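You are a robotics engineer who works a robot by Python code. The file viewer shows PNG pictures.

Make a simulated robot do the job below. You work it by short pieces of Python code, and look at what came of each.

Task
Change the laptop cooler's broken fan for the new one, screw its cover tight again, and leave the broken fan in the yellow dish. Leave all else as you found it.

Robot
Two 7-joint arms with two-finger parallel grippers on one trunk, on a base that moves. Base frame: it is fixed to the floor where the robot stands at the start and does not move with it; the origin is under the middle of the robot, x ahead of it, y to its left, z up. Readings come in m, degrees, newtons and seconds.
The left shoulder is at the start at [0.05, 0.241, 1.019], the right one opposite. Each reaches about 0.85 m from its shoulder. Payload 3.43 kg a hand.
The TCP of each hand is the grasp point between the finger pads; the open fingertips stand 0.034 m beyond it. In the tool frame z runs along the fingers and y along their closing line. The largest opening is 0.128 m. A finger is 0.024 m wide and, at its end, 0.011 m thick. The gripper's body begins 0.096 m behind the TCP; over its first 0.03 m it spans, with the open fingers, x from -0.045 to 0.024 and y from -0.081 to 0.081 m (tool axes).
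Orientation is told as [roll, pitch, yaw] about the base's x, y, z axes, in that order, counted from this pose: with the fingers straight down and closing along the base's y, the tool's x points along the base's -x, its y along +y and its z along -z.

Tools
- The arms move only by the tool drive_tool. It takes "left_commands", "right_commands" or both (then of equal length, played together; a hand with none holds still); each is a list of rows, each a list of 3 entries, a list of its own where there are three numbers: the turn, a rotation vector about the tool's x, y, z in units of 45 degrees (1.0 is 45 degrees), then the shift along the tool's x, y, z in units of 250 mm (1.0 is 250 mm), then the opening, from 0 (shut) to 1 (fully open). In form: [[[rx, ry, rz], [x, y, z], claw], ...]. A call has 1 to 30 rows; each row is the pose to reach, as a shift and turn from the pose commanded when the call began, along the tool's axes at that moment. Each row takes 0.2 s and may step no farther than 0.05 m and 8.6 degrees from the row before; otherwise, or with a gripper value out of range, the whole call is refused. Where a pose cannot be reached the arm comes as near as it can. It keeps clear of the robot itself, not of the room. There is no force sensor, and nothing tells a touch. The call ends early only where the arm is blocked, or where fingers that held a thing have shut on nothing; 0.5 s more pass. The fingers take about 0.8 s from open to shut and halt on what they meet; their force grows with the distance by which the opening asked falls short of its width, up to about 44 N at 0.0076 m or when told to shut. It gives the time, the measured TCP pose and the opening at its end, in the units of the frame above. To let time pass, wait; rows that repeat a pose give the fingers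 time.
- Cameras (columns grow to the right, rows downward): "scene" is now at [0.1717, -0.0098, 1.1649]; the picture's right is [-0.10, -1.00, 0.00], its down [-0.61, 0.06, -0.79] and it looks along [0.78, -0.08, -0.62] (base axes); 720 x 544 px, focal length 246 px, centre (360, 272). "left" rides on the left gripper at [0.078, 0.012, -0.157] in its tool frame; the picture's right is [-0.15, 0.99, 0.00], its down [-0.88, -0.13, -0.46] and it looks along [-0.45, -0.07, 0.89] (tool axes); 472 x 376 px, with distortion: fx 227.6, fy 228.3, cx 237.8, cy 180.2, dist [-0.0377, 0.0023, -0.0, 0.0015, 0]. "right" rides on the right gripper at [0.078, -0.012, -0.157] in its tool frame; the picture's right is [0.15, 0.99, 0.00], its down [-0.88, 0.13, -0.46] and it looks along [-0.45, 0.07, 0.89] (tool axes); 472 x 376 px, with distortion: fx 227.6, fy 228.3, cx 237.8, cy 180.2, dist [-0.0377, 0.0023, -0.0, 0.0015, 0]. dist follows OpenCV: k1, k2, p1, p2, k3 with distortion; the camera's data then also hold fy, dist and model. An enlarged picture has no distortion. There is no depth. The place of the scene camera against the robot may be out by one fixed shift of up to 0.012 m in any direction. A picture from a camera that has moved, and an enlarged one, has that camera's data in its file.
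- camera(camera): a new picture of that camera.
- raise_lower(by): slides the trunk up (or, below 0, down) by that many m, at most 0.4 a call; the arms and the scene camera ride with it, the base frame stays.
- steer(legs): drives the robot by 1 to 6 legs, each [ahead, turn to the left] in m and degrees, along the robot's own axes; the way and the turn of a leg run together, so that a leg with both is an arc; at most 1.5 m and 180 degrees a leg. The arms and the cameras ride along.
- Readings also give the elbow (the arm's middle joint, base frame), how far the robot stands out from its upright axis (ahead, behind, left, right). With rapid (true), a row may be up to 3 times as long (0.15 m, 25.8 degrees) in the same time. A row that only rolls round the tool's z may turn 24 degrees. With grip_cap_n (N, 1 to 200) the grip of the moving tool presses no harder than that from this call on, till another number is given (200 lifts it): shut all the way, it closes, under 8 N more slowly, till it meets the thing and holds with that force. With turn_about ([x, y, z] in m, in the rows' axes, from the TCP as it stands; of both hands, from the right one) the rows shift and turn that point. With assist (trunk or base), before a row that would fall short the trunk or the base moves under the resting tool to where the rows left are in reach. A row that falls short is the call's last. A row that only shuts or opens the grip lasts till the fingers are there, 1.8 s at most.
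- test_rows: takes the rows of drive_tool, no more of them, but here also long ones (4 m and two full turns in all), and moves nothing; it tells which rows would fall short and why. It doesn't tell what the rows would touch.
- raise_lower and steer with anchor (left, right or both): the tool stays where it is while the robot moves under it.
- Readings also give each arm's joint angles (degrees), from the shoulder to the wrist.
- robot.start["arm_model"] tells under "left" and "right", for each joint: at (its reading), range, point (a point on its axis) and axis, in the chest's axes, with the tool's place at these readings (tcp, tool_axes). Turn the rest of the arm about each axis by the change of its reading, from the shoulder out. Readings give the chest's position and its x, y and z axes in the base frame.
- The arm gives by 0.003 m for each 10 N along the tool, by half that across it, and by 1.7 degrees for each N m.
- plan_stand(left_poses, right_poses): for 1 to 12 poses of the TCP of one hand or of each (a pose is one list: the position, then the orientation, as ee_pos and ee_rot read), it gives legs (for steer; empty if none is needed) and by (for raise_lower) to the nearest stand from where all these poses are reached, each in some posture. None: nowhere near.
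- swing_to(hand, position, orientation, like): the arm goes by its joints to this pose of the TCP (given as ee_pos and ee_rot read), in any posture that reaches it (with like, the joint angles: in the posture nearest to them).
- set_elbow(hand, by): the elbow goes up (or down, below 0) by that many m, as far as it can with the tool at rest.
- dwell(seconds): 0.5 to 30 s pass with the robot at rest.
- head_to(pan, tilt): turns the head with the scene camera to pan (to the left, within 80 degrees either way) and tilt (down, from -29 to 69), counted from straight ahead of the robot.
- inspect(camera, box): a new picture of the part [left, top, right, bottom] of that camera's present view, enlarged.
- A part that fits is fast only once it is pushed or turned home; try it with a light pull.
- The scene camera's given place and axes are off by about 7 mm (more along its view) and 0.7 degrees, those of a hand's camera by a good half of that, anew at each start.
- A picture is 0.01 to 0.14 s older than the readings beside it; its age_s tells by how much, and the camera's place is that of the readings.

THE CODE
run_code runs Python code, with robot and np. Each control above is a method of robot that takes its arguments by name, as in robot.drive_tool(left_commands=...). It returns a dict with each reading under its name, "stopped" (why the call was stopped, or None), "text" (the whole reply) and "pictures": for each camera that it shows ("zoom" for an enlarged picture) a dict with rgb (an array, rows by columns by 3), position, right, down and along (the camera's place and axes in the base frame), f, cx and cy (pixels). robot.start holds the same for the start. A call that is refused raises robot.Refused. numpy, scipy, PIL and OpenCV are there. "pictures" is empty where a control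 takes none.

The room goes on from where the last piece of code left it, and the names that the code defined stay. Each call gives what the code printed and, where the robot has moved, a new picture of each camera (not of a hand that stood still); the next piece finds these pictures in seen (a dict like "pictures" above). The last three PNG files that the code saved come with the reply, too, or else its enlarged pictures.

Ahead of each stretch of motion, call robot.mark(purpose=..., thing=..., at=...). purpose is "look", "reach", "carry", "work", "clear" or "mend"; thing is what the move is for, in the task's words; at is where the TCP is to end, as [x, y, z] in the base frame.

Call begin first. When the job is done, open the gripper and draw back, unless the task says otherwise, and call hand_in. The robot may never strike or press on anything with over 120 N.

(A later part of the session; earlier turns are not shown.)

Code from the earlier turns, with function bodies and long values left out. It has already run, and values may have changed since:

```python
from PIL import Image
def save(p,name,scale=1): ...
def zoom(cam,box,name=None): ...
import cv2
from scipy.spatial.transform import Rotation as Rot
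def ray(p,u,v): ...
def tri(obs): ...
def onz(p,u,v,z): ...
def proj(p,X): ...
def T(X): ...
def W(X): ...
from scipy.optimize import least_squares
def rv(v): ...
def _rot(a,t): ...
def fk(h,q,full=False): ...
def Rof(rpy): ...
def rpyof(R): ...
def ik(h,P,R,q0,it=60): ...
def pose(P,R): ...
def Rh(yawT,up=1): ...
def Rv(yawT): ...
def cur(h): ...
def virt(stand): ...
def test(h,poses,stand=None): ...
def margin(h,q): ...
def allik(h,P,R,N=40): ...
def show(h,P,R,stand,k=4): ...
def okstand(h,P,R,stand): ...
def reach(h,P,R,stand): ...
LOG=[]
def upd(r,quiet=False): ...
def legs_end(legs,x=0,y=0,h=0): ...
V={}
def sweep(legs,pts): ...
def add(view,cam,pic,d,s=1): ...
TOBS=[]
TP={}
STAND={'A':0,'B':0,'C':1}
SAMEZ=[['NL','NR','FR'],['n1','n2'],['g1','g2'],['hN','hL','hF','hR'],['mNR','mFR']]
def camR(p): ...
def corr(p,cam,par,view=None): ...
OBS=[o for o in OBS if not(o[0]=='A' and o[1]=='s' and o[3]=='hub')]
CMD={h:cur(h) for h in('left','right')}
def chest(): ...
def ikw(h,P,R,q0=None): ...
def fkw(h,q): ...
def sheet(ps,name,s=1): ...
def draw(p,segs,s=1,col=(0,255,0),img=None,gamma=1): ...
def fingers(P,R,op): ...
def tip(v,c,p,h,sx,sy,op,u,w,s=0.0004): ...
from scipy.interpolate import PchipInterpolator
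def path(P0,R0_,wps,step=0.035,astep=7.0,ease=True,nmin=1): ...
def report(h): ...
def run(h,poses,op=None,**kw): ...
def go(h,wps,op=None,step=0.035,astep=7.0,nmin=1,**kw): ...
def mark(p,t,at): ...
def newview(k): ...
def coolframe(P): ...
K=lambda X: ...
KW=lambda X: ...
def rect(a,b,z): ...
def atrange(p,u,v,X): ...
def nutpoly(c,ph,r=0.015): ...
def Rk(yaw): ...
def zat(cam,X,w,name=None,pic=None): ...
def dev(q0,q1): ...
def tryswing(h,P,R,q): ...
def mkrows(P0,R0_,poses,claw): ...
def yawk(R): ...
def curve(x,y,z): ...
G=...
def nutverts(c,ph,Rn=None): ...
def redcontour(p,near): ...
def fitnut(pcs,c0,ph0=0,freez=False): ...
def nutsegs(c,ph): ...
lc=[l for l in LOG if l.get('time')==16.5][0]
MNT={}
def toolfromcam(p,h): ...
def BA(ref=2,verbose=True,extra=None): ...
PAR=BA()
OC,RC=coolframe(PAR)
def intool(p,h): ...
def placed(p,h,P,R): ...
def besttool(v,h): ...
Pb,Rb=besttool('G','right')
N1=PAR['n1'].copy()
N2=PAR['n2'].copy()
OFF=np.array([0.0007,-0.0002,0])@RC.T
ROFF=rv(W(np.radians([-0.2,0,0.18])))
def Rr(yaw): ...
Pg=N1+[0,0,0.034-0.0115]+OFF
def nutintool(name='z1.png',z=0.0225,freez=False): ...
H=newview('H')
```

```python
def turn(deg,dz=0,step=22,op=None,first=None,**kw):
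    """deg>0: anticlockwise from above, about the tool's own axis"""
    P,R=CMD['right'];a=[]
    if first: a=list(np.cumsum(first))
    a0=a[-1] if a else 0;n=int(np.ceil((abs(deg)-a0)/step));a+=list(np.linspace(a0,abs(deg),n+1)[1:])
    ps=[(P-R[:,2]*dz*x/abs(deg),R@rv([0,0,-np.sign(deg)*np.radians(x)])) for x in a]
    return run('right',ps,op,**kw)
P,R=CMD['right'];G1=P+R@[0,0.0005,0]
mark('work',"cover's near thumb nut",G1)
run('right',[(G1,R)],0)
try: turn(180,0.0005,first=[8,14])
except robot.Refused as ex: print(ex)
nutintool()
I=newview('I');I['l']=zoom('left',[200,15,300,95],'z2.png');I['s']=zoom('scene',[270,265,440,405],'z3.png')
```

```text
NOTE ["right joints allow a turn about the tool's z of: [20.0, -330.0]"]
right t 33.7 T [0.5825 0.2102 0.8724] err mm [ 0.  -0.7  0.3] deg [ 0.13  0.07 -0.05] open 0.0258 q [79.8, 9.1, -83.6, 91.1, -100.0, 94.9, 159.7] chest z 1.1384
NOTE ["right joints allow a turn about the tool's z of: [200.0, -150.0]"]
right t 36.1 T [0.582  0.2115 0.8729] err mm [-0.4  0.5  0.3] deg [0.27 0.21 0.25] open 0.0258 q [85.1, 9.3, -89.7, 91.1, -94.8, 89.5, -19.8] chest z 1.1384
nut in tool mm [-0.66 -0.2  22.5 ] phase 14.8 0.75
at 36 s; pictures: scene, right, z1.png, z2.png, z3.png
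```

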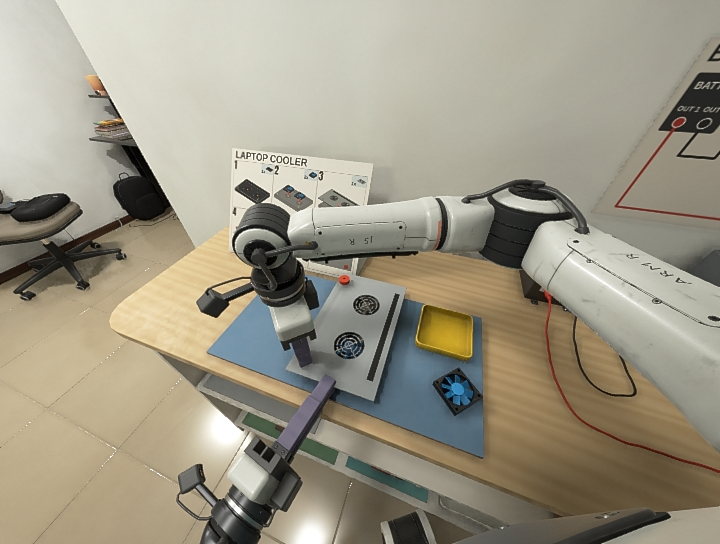

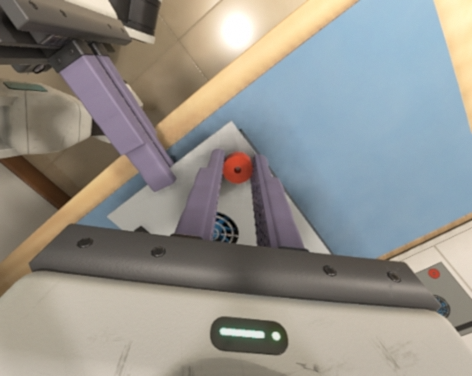

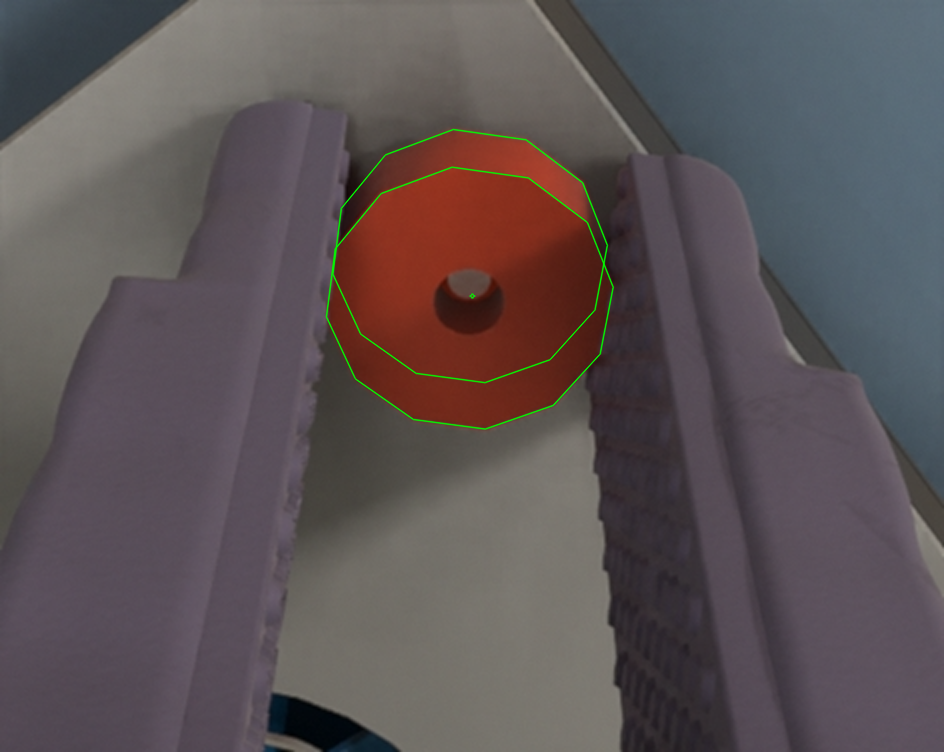

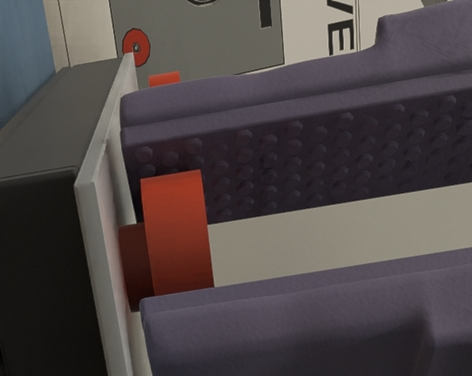

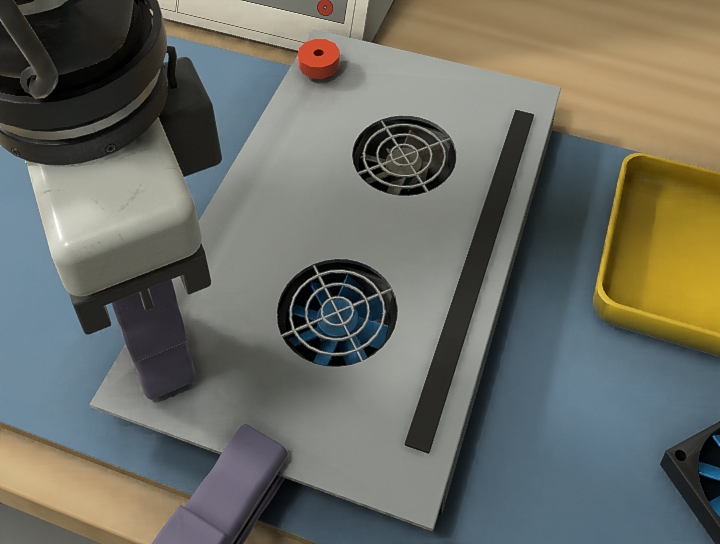

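```python
turn(150,0.0013)
nutintool()
J=newview('J');J['l']=zoom('left',[200,15,300,95]);J['s']=zoom('scene',[270,265,440,405],'z3.png')
def cmp(ps,box,name,s=4,gamma=.6):
    l,t,r,b=box;ims=[cv2.resize((255*(np.asarray(p['rgb'])[t:b,l:r]/255.)**gamma).astype('uint8'),None,fx=s,fy=s,interpolation=cv2.INTER_CUBIC) for p in ps]
    Image.fromarray(np.concatenate(ims,1)).save(name)
cmp([H['l'],I['l'],J['l']],[60,160,170,340],'z2.png')
```

```text
NOTE ["right joints allow a turn about the tool's z of: [350.0, 0.0]"]
right t 38.0 T [0.582  0.2103 0.8723] err mm [-0.4 -0.7 -1.6] deg [ 0.05  0.17 -0.05] open 0.0258 q [87.3, 9.3, -92.1, 91.1, -92.6, 87.5, -169.6] chest z 1.1384
nut in tool mm [-0.83 -0.18 22.5 ] phase 14.3 0.68
at 38 s; pictures: scene, right, z1.png, z3.png, z2.png
```

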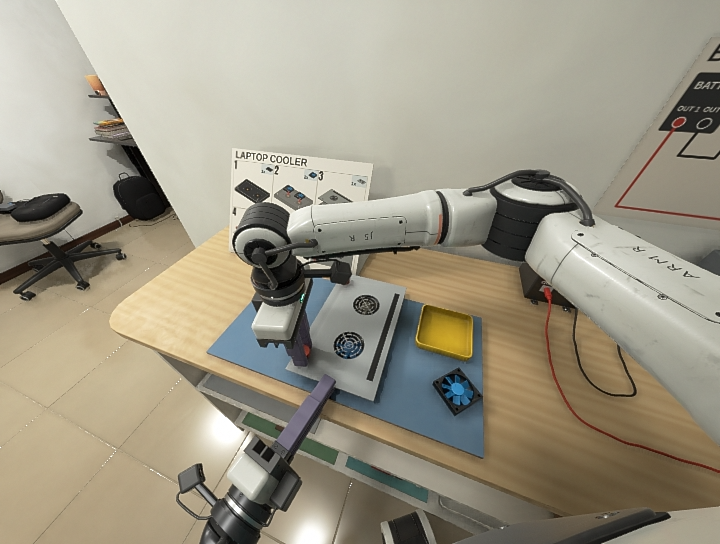

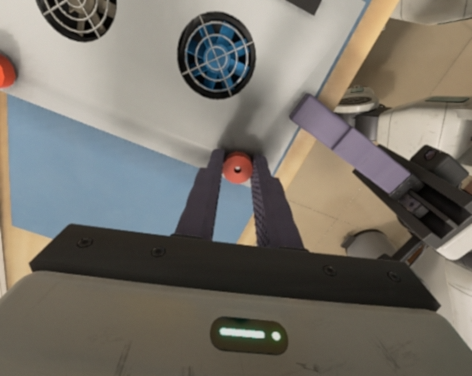

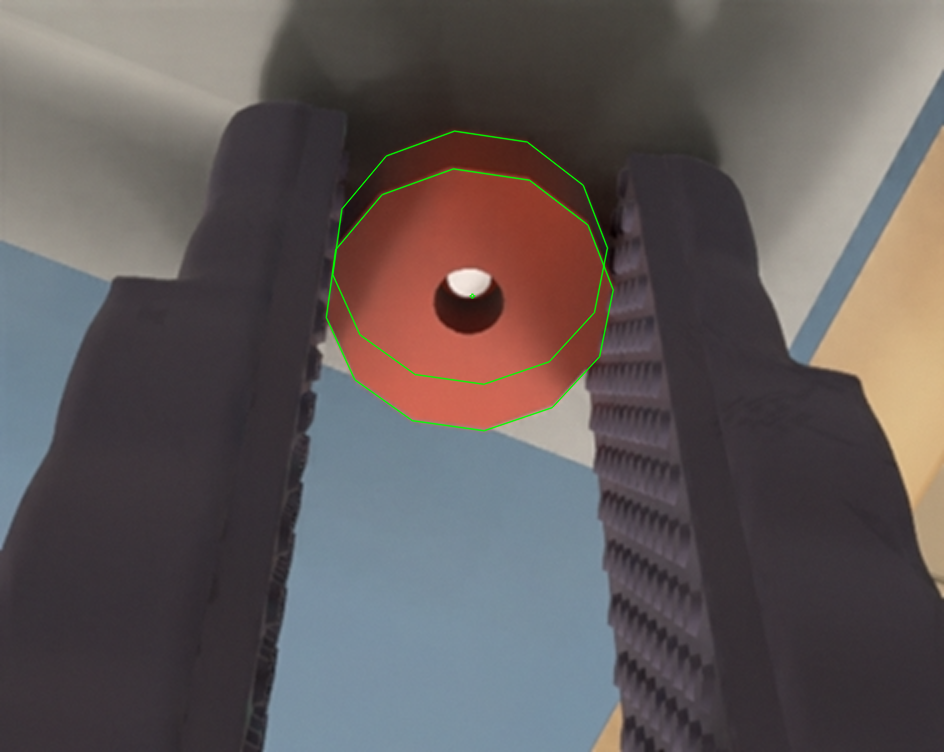

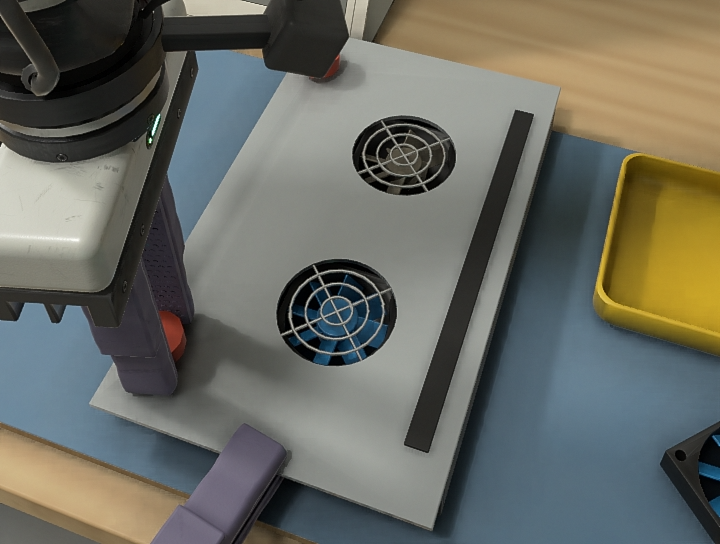

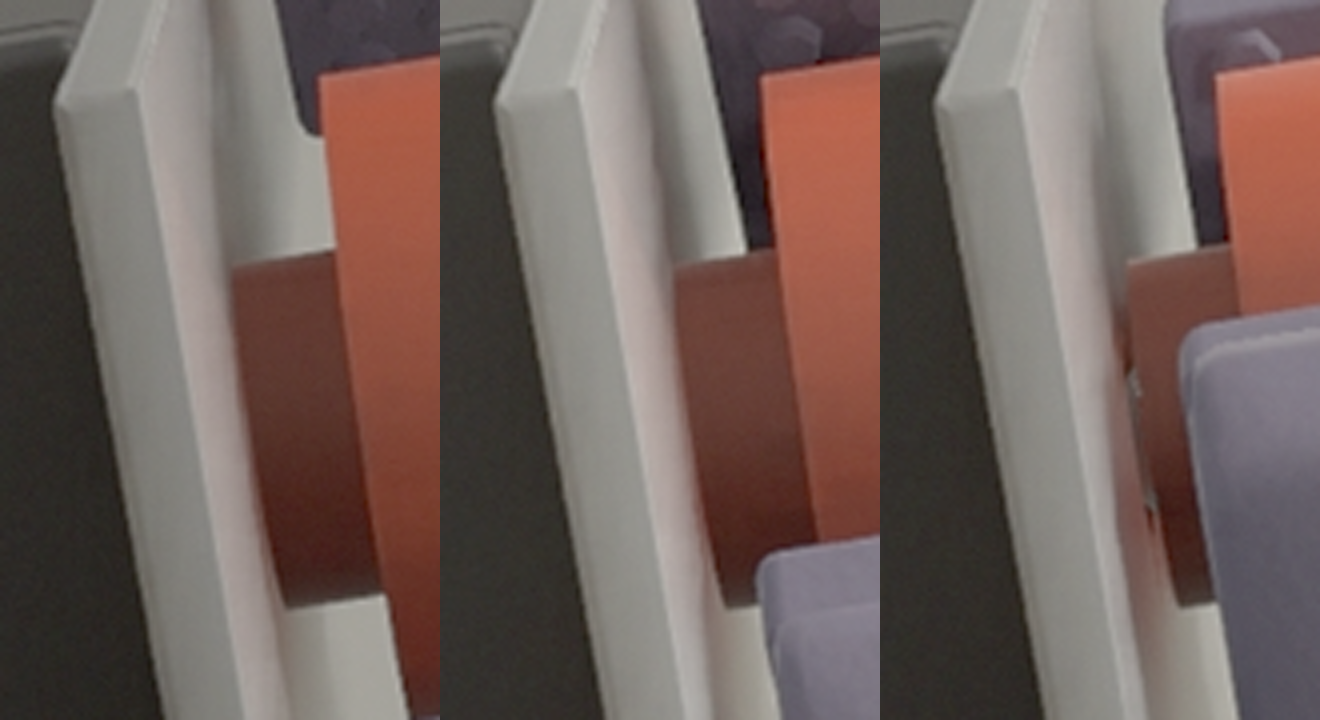

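```python
P,R=CMD['right'];run('right',[(P+[0,0,0.0025],R)]);report('left')
nutintool(None)
J['l2']=zoom('left',[200,15,300,95],'z1.png')
cmp([H['l'],J['l'],J['l2']],[60,160,170,340],'z2.png')
```

```text
NOTE ["right joints allow a turn about the tool's z of: [340.0, 0.0]"]
right t 38.5 T [0.5832 0.2115 0.8733] err mm [ 0.8  0.5 -3.1] deg [0.22 0.32 0.15] open 0.0258 q [87.3, 9.5, -92.0, 91.2, -92.5, 87.5, -169.7] chest z 1.1384
left t 38.5 T [0.5235 0.1503 0.8356] err mm [-0.1  0.3  1.2] deg [ 0.01  0.08 -0.2 ] open 0.0023 q [11.8, 45.7, -79.2, 121.5, -86.1, -35.5, 19.3] chest z 1.1384
nut in tool mm [-0.82 -0.17 22.5 ] phase 14.4 0.73
at 39 s; pictures: scene, z1.png, z2.png
```

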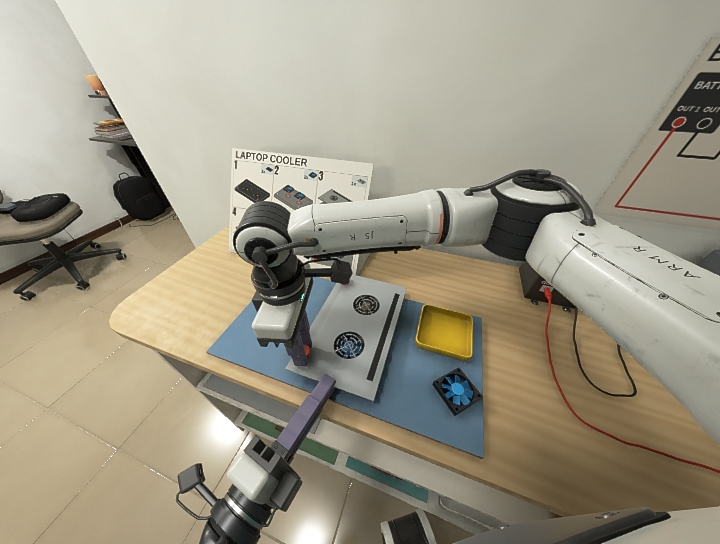

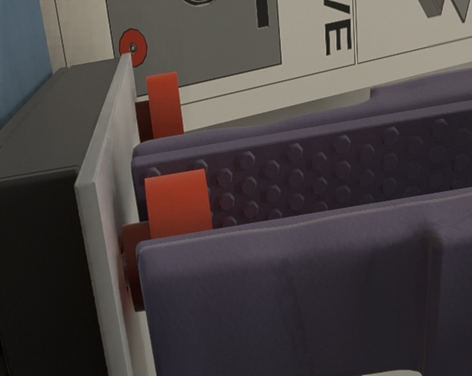

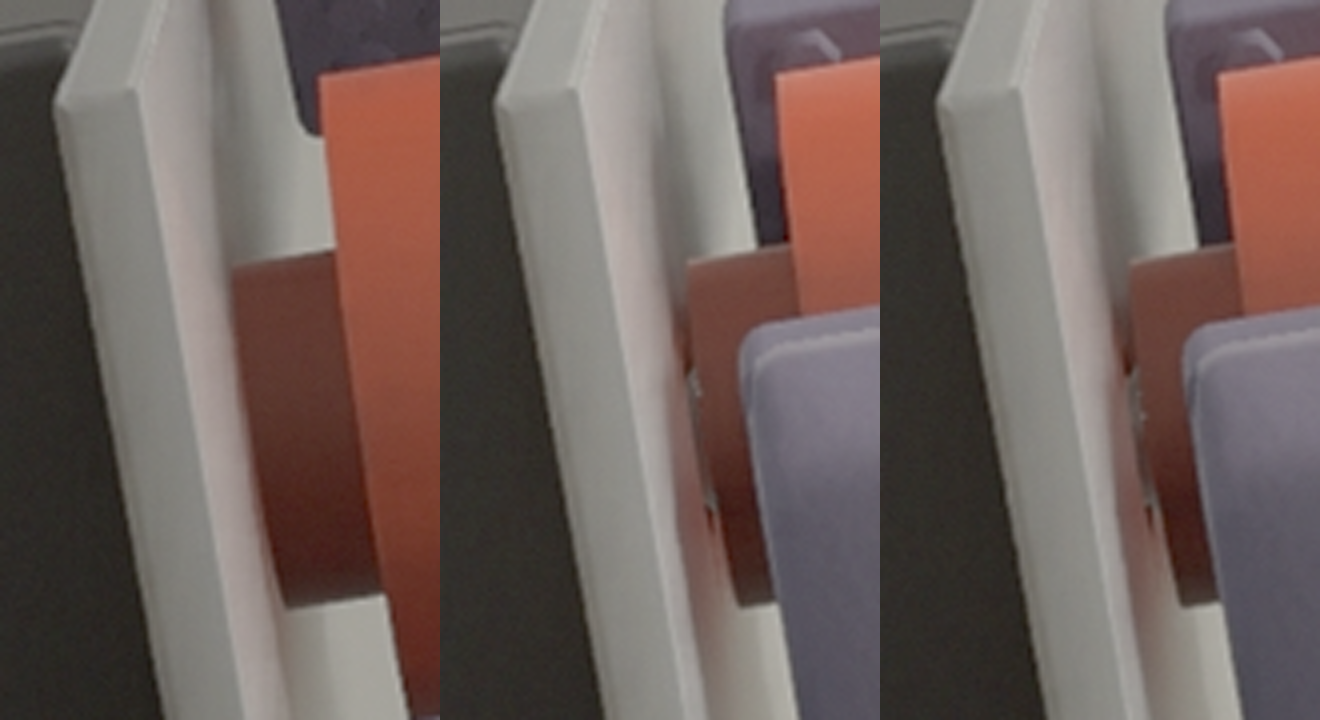

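```python
def rewind(Pg,deg,opn=0.036):
    """let go, roll back by deg (sign as in turn), grip again"""
    P,R=CMD['right'];n=int(np.ceil(abs(deg)/23.6))
    ps=[(Pg,R),(Pg,R)]+[(Pg,R@rv([0,0,-np.radians(deg*(i+1)/n)])) for i in range(n)];ps.append(ps[-1])
    ops=[0,opn]+[opn]*n+[0]
    if np.linalg.norm(P-Pg)<0.0012: ps=ps[1:];ops=ops[1:]
    return run('right',ps,ops)
rewind(G1+[0,0,0.0008],-330)
nutintool(None)
turn(330,0.003,first=[10])
nutintool()
J['l3']=zoom('left',[200,15,300,95],'z3.png')
cmp([H['l'],J['l'],J['l3']],[60,160,190,340],'z2.png')
```

```text
NOTE ["right joints allow a turn about the tool's z of: [20.0, -330.0]"]
right t 43.2 T [0.5823 0.2102 0.8728] err mm [-0.2 -0.8 -0.1] deg [ 0.34 -0.14  0.05] open 0.0248 q [80.1, 9.1, -83.9, 91.3, -99.7, 94.6, 159.8] chest z 1.1384
nut in tool mm [-0.04 -0.19 22.5 ] phase 14.1 0.55
NOTE ["right joints allow a turn about the tool's z of: [350.0, 0.0]"]
right t 46.9 T [0.5814 0.2107 0.8751] err mm [-1.  -0.2 -0.8] deg [ 0.22 -0.1   0.25] open 0.0249 q [87.4, 9.5, -92.0, 91.5, -92.6, 87.6, -169.7] chest z 1.1384
nut in tool mm [-0.02 -0.27 22.5 ] phase -14.5 0.53
at 47 s; pictures: scene, z1.png, z3.png, z2.png
```

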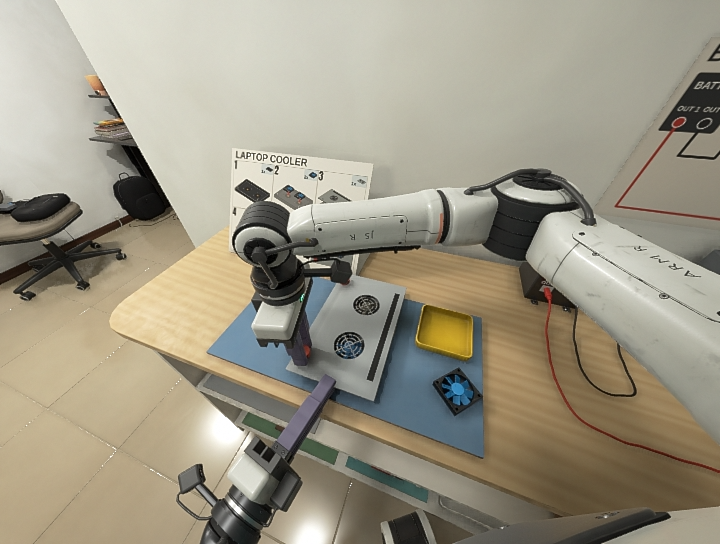

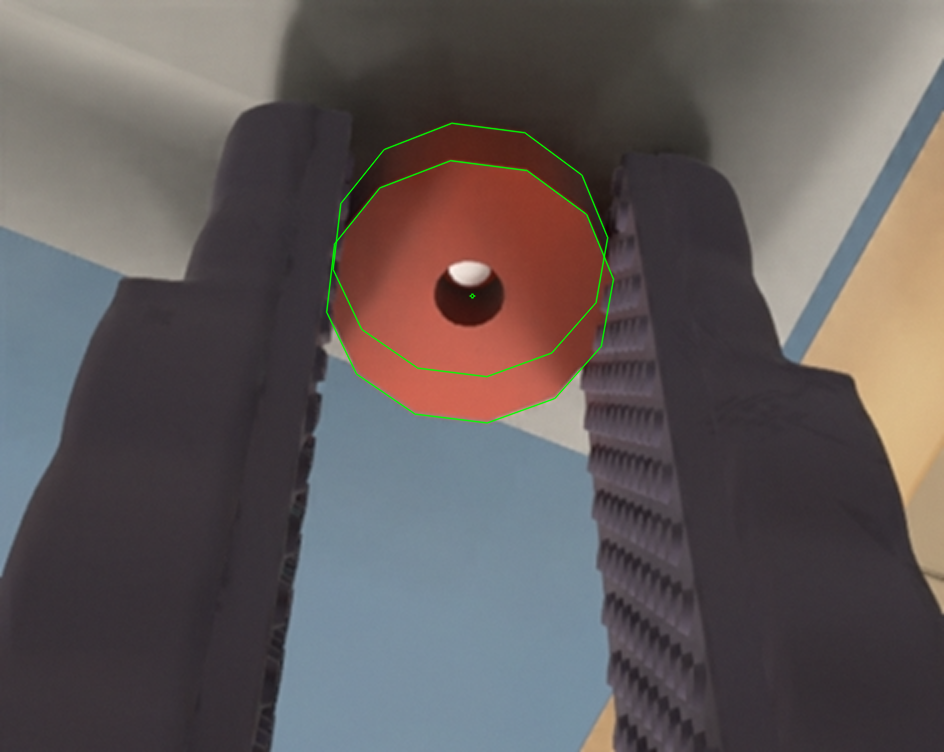

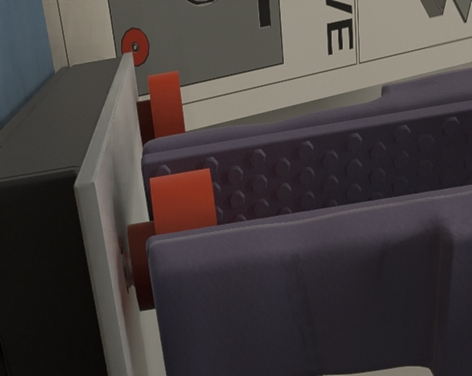

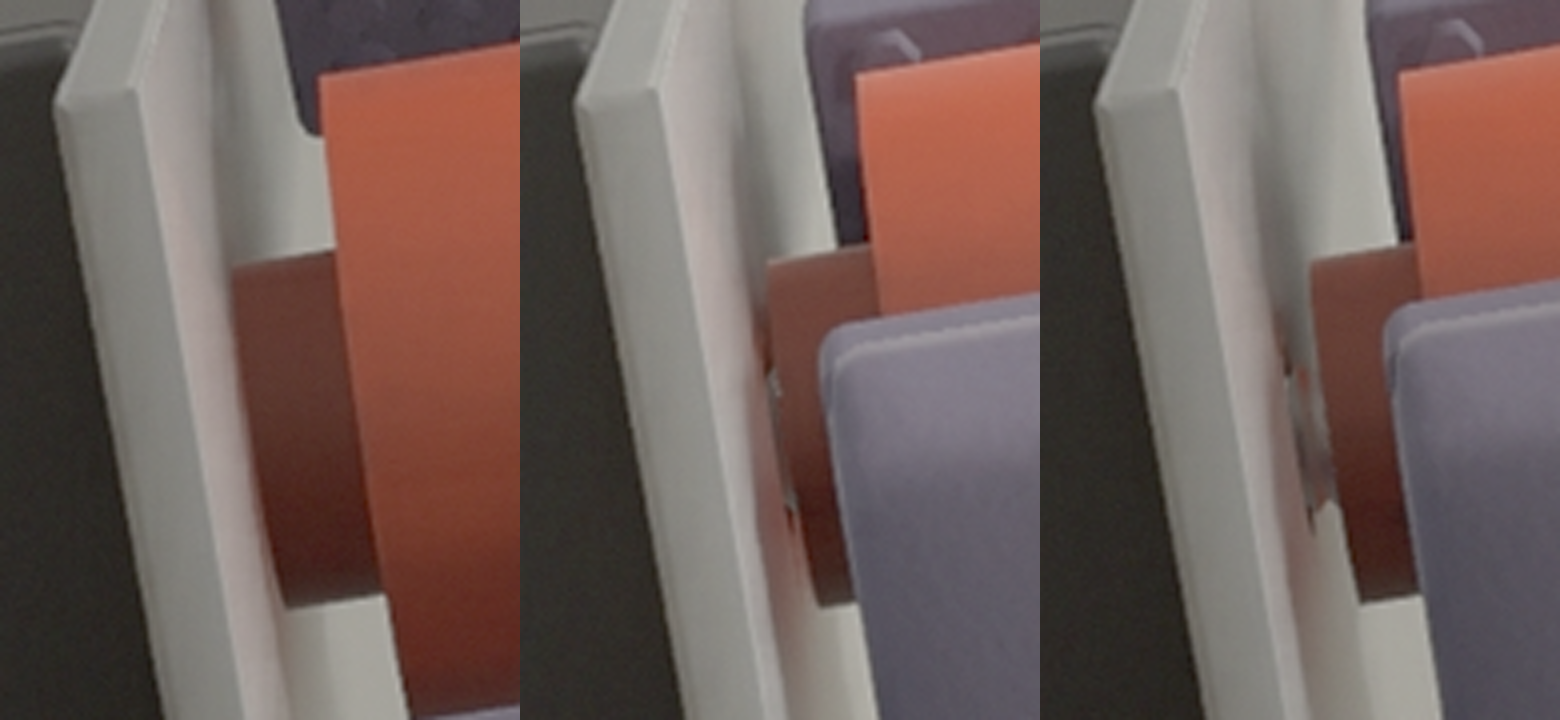

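```python
def edgecol(p,rows,c0,c1):
    im=np.asarray(p['rgb']).astype(float)[rows[0]:rows[1],c0:c1];d=(im[...,0]-im[...,1]);out=[]
    for r in d:
        thr=(np.median(r[:4])+r.max())/2;i=np.argmax(r>thr);out.append(c0+i-1+(thr-r[i-1])/(r[i]-r[i-1]))
    return np.mean(out)
e0=edgecol(H['l'],(183,190),128,260)
rise1=lambda p:(edgecol(p,(183,190),128,260)-e0)/5.3e3
print([round(rise1(p)*1e3,2) for p in(I['l'],J['l'],J['l2'],J['l3'])])
rz=rise1(J['l3']);strokes1=2
for k in range(2):
    rewind(G1+[0,0,rz],-330);turn(330,0.003,first=[10]);strokes1+=1
    p=zoom('left',[200,15,300,95],'z3.png');new=rise1(p);print('RISE',new*1e3)
    free=new-rz>0.002;rz=new
    if free: break
nutintool()
```

```text
[np.float64(0.15), np.float64(0.81), np.float64(0.92), np.float64(1.91)]
NOTE ["right joints allow a turn about the tool's z of: [20.0, -330.0]"]
right t 51.3 T [0.5817 0.21   0.8747] err mm [-0.7 -1.   0.7] deg [-0.01  0.07  0.05] open 0.0251 q [80.2, 9.2, -83.7, 91.1, -99.5, 94.9, 159.6] chest z 1.1384
NOTE ["right joints allow a turn about the tool's z of: [350.0, 0.0]"]
right t 55.0 T [0.5818 0.2109 0.8769] err mm [-0.6 -0.1 -0.1] deg [0.22 0.32 0.25] open 0.0244 q [87.4, 9.5, -91.7, 91.2, -92.4, 87.7, -169.9] chest z 1.1384
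RISE 3.0321361377965217
NOTE ["right joints allow a turn about the tool's z of: [20.0, -330.0]"]
right t 59.6 T [0.5815 0.2108 0.8746] err mm [-0.9 -0.2 -0.6] deg [ 0.2   0.14 -0.25] open 0.0258 q [80.3, 9.2, -83.8, 91.2, -99.4, 94.7, 159.9] chest z 1.1384
NOTE ["right joints allow a turn about the tool's z of: [340.0, 0.0]"]
right t 63.3 T [0.5827 0.2101 0.8768] err mm [ 0.3 -0.9 -1.4] deg [0.15 0.19 0.25] open 0.0258 q [87.4, 9.5, -91.6, 91.3, -92.4, 87.9, -169.9] chest z 1.1384
RISE 4.099619914539934
nut in tool mm [-0.3  -0.23 22.5 ] phase 9.8 0.61
at 63 s; pictures: scene, z3.png, z1.png
```

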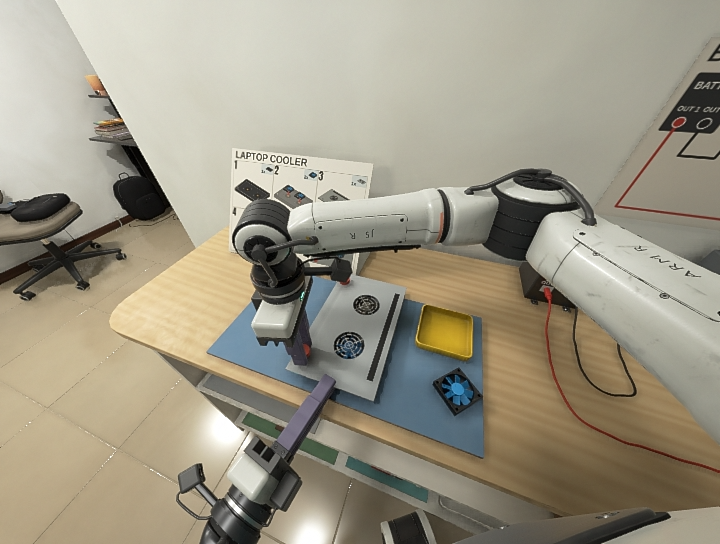

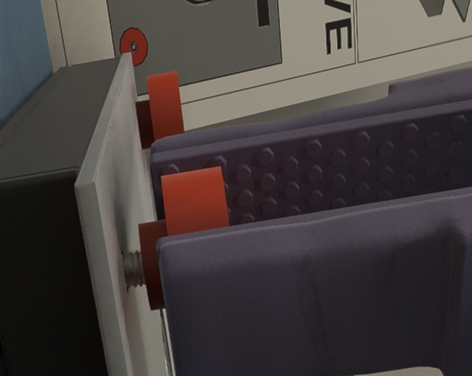

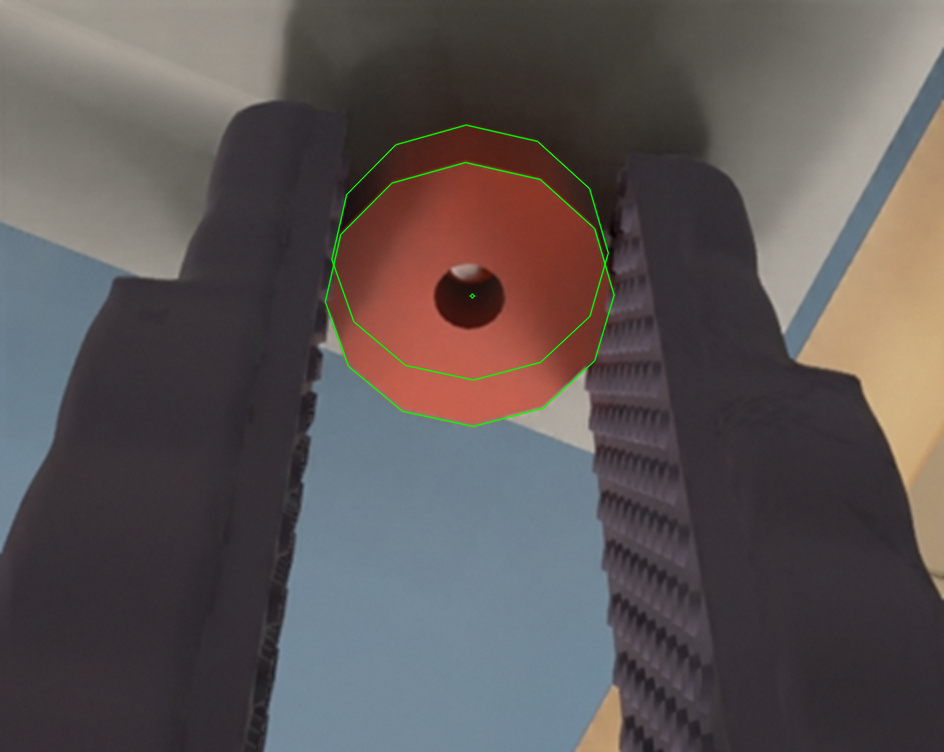

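```python
for k in range(4):
    rewind(G1+[0,0,rz],-330);turn(330,0.003,first=[10]);strokes1+=1
    p=zoom('left',[200,15,300,95],'z3.png');new=rise1(p);print('RISE',new*1e3)
    free=not(0.0007<new-rz<0.0017);rz=new
    if free: break
nutintool();print(strokes1)
```

```text
NOTE ["right joints allow a turn about the tool's z of: [20.0, -330.0]"]
right t 68.3 T [0.5821 0.2106 0.8762] err mm [-0.3 -0.4 -0. ] deg [-0.01  0.07  0.05] open 0.0252 q [80.4, 9.0, -83.7, 91.1, -99.2, 95.0, 159.6] chest z 1.1384
NOTE ["right joints allow a turn about the tool's z of: [340.0, 0.0]"]
right t 72.1 T [0.5833 0.2098 0.8806] err mm [ 0.8 -1.2  1.4] deg [-0.04  0.14 -0.05] open 0.0252 q [87.6, 9.4, -91.3, 91.1, -92.1, 88.5, -169.7] chest z 1.1384
RISE 8.28969485391319
nut in tool mm [-0.47 -0.26 22.5 ] phase 9.7 0.6
5
at 72 s; pictures: scene, right, z3.png, z1.png
```

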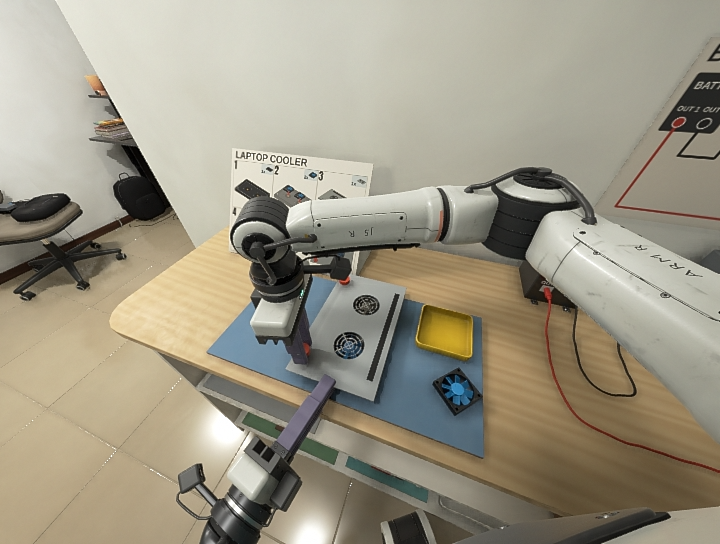

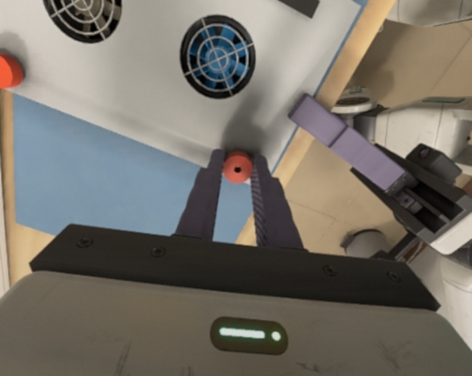

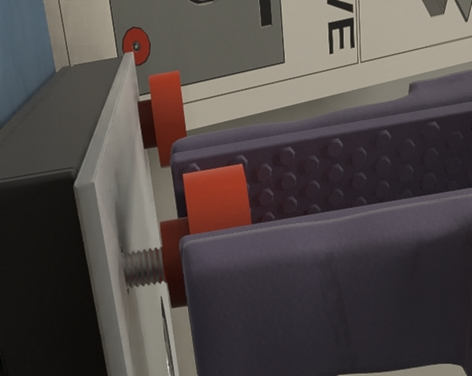

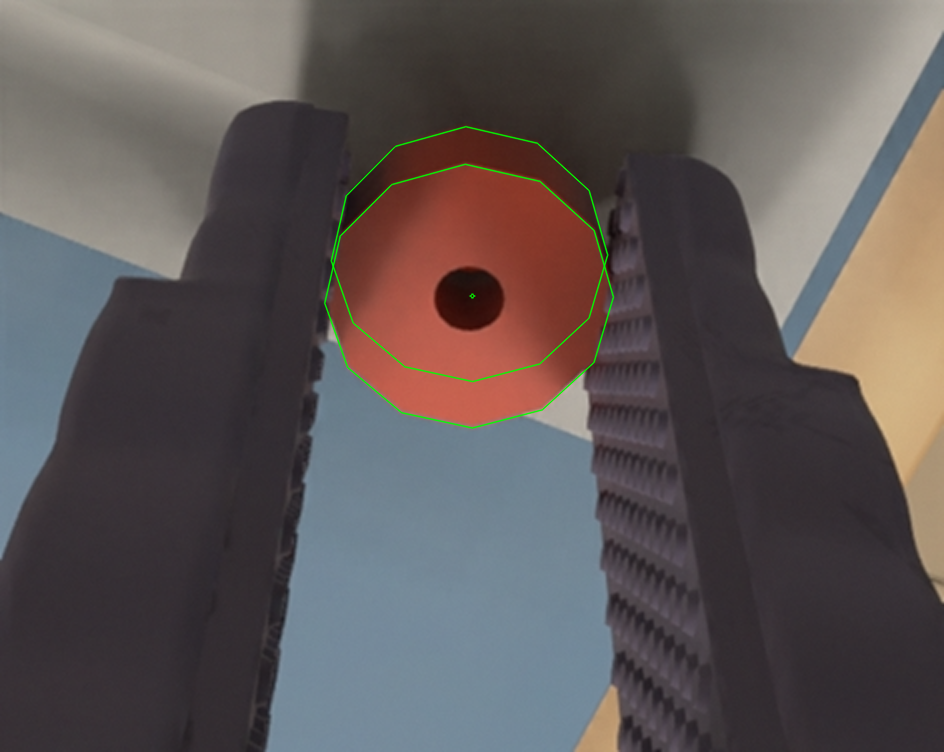

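```python
ZM=-0.0281
def wpy(lst):
    """(P,yaw) waypoints with unwrapped yaw -> poses, split so that no leg turns more than 170 deg"""
    return [(p,Rr(y)) for p,y in lst]
def ypath(y0,lst,step=0.035,astep=7.6,nmin=1):
    P0=CMD['right'][0];X=np.array([np.r_[P0,y0]]+[np.r_[p,y] for p,y in lst])
    dX=np.diff(X,axis=0);st=step if hasattr(step,'__len__') else [step]*len(lst)
    d=np.maximum(np.linalg.norm(dX[:,:3],axis=1)/st,np.abs(dX[:,3])/astep);s=np.r_[0,np.cumsum(d)]
    f=PchipInterpolator(s,X[:,:3]);n=max(nmin,int(np.ceil(s[-1])))
    while True:
        u=np.arange(0,n+1)/n*s[-1];Pp=f(u);Y=np.interp(u,s,X[:,3])
        if np.linalg.norm(np.diff(Pp,axis=0),axis=1).max()<0.048 and np.abs(np.diff(Y)).max()<8.4: return [(p,Rr(y)) for p,y in zip(Pp[1:],Y[1:])]
        n+=1
S1=KW([-0.112,-0.130,ZM+0.0376]);S2=KW([-0.035,-0.130,ZM+0.0376])
for nm,p,y in(('S1',S1,-15),('S2',S2,-15),('S2',S2,15)): print(nm,ikw('right',p,Rr(y),[80,30,-85,120,-95,95,-60])[0].round())
P=CMD['right'][0]
ps=ypath(105,[(P+[0,0,0.014],97),(P+[0,0,0.032]-0.025*RC[:,1],80),(S1+[0,0,0.055]+0.015*RC[:,1],10),(S1+[0,0,0.008],-15),(S1,-15)],step=[.01,.02,.035,.02,.005])
t=test('right',ps)['text'];print(len(ps),t)
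if 'every' in t:
    mark('carry',"cover's near thumb nut",S1);run('right',ps)
    nutintool();zat('scene',S1-[0,0,0.025],90,'z2.png');J['stud']=zoom('left',[200,15,300,95]);save(J['stud'],'z3.png',2)
```

```text
S1 [  75.   42.  -88.  132. -103.   92.  -42.]
S2 [  76.   48.  -86.  122. -101.   90.  -58.]
S2 [  77.   48.  -87.  122. -101.   89.  -88.]
18 every row is in reach
NOTE ["right joints allow a turn about the tool's z of: [220.0, -130.0]"]
right t 76.5 T [0.5703 0.015  0.8451] err mm [-0.8 -0.7  1. ] deg [0.01 0.05 0.15] open 0.0252 q [81.8, 42.2, -94.9, 132.5, -101.3, 86.6, -40.8] chest z 1.1396
nut in tool mm [-0.4  -0.32 22.5 ] phase 10.0 0.48
at 77 s; pictures: scene, right, z1.png, z2.png, z3.png
```

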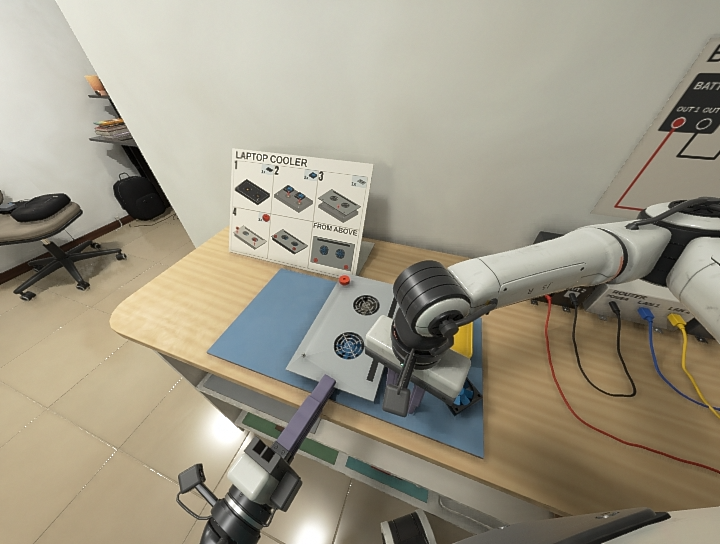

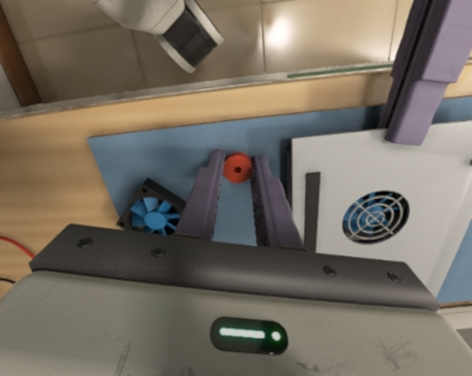

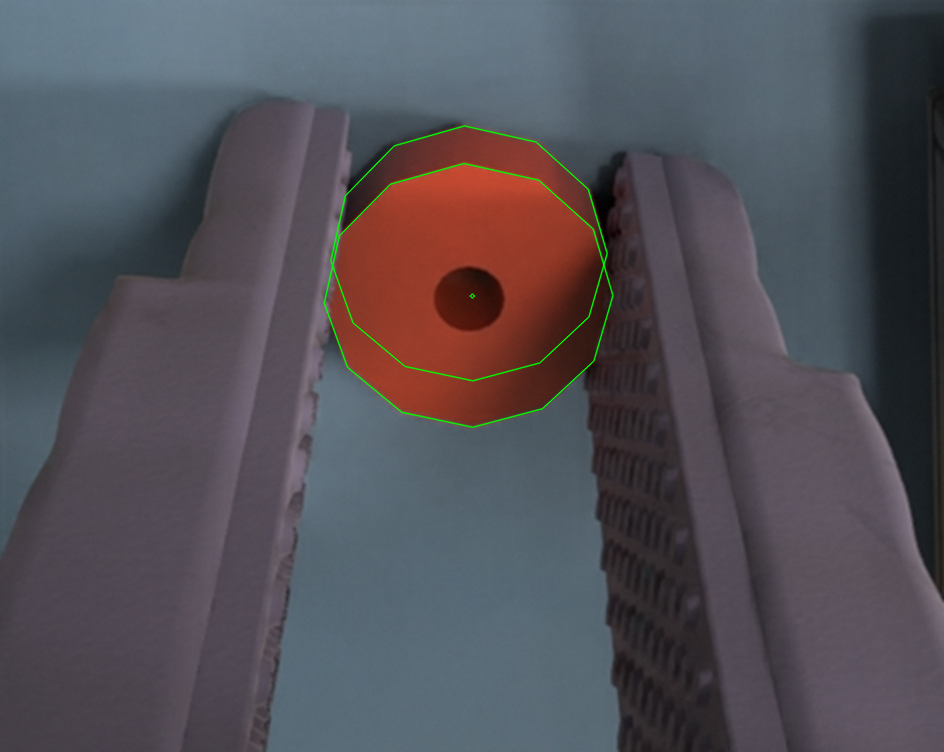

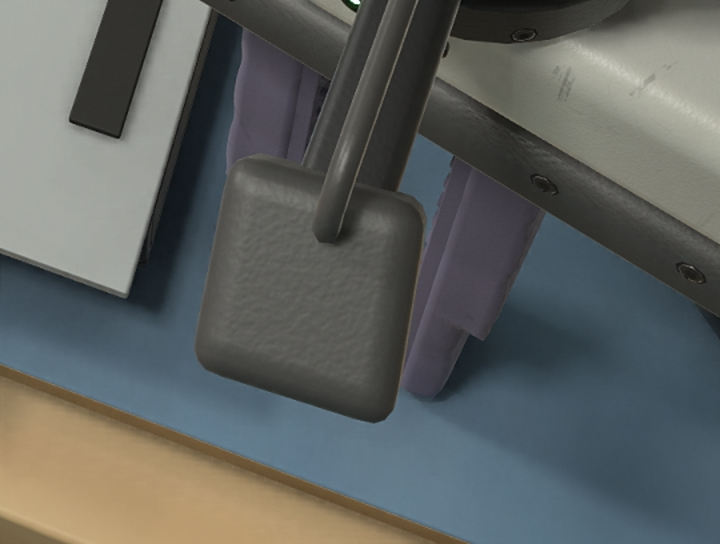

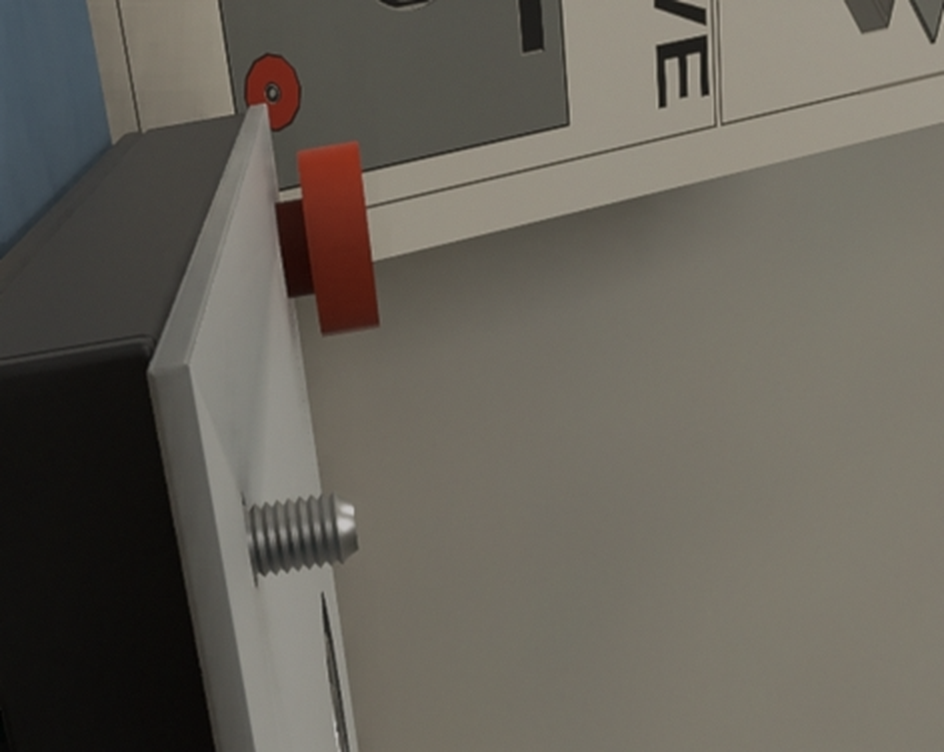

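```python
P,R=CMD['right']
G2=N2+[0,0,0.0225]+(G1-N1)*[1,1,0]
ps=ypath(-15,[(P+[0,0,0.02],-23),(P+[0,0,0.065]+0.03*RC[:,0],-70),(G2+[0,0,0.05]-0.02*RC[:,0]-0.02*RC[:,1],-215),(G2+[0,0,0.02],-255)],step=[.012,.03,.035,.02],astep=8.3)
t=test('right',ps)['text'];print(len(ps),t)
print(test('right',ps[1::3]+[(G2,Rr(-255))]+[(G2,Rr(-255+a)) for a in range(20,321,20)])['text'])
if 'every' in t:
    mark('clear',"cover's near thumb nut",P);run('right',[(P-[0,0,0.0004],R)],0.040)
    nutintool('z2.png')
    mark('reach',"cover's far thumb nut",G2);run('right',ps)
    nutintool(z=0.0425)
```

```text
30 every row is in reach
every row is in reach
NOTE ["right joints allow a turn about the tool's z of: [220.0, -130.0]"]
right t 77.3 T [0.5702 0.0161 0.8415] err mm [-0.8  0.4 -2.2] deg [0.01 0.05 0.15] open 0.0405 q [81.6, 42.2, -95.1, 132.4, -101.7, 86.4, -40.8] chest z 1.1395
nut in tool mm [-1.5  -0.29 22.5 ] phase 9.8 0.66
NOTE ["right joints allow a turn about the tool's z of: [20.0, -320.0]"]
right t 83.8 T [0.7906 0.205  0.8914] err mm [-0.4 -2.7 -0.8] deg [-0.21 -0.    0.05] open 0.0405 q [87.6, 10.6, -87.4, 52.6, -93.3, 90.7, 150.3] chest z 1.139
nut in tool mm [-2.39 -1.16 42.5 ] phase 14.9 0.73
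at 84 s; pictures: scene, right, z2.png, z1.png
```

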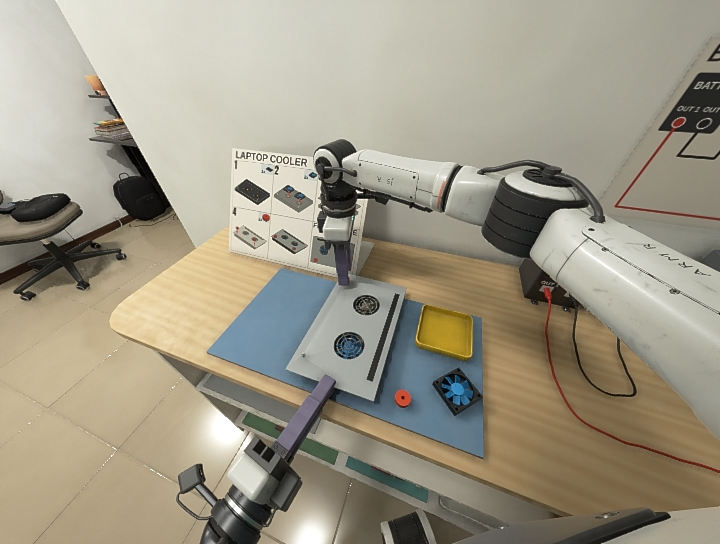

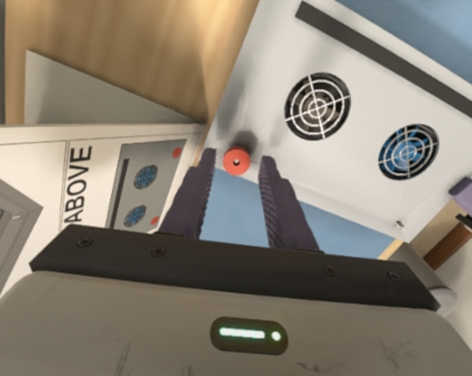

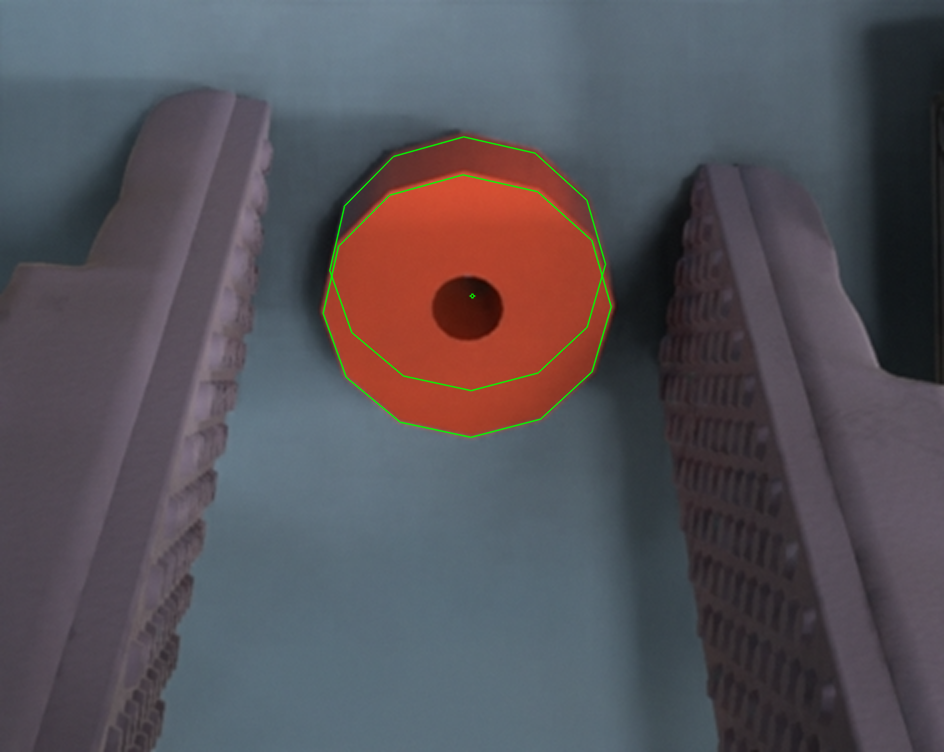

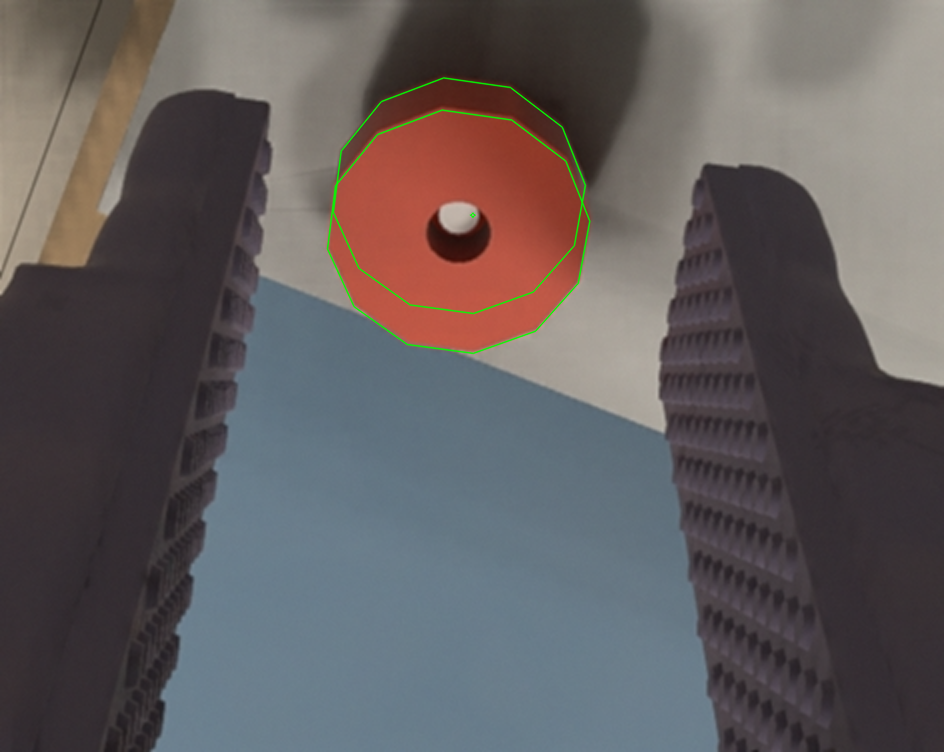

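```python
def est(h):
    p=robot.camera(camera=h)['pictures'][h];P1,R1=toolfromcam(p,h);P2,R2=cur(h)
    P=(P1+P2)/2;R=Rot.from_matrix([R1,R2]).mean().as_matrix()
    print('est',h,'K',K(P),'err',((P-CMD[h][0])@RC*1e3).round(1),np.degrees(Rot.from_matrix(R@CMD[h][1].T).as_rotvec()@RC).round(2));return P,R
Pe,Re=est('right');dz=Pe[2]-N2[2]
_,c=nutintool(None,z=dz)
P,R=CMD['right'];G2=P+R@[c[0],c[1]+0.0002,dz-0.0225]
mark('reach',"cover's far thumb nut",G2)
go('right',[(G2,R)],step=0.012)
nutintool();est('right')
M=newview('M');M['l']=zoom('left',[200,10,280,74]);save(M['l'],'z2.png',2);M['s']=zoom('scene',[270,265,440,405],'z3.png')
```

```text
est right K [0.1053 0.0629 0.0565] err [ 0.1 -2.1 -1. ] [-0.18 -0.06  0.04]
nut in tool mm [-1.92 -1.23 41.47] phase -15.0 0.71
NOTE ["right joints allow a turn about the tool's z of: [20.0, -320.0]"]
right t 84.5 T [0.792  0.2084 0.8729] err mm [ 0.5 -1.3 -0.3] deg [-0.14  0.12  0.25] open 0.0405 q [85.9, 10.1, -88.1, 51.7, -94.0, 88.8, 149.8] chest z 1.139
nut in tool mm [-0.25 -0.84 22.5 ] phase 14.8 0.69
est right K [0.1062 0.0655 0.0368] err [ 0.5 -1.6 -1.8] [-0.21 -0.01  0.23]
at 85 s; pictures: scene, right, z1.png, z2.png, z3.png
```

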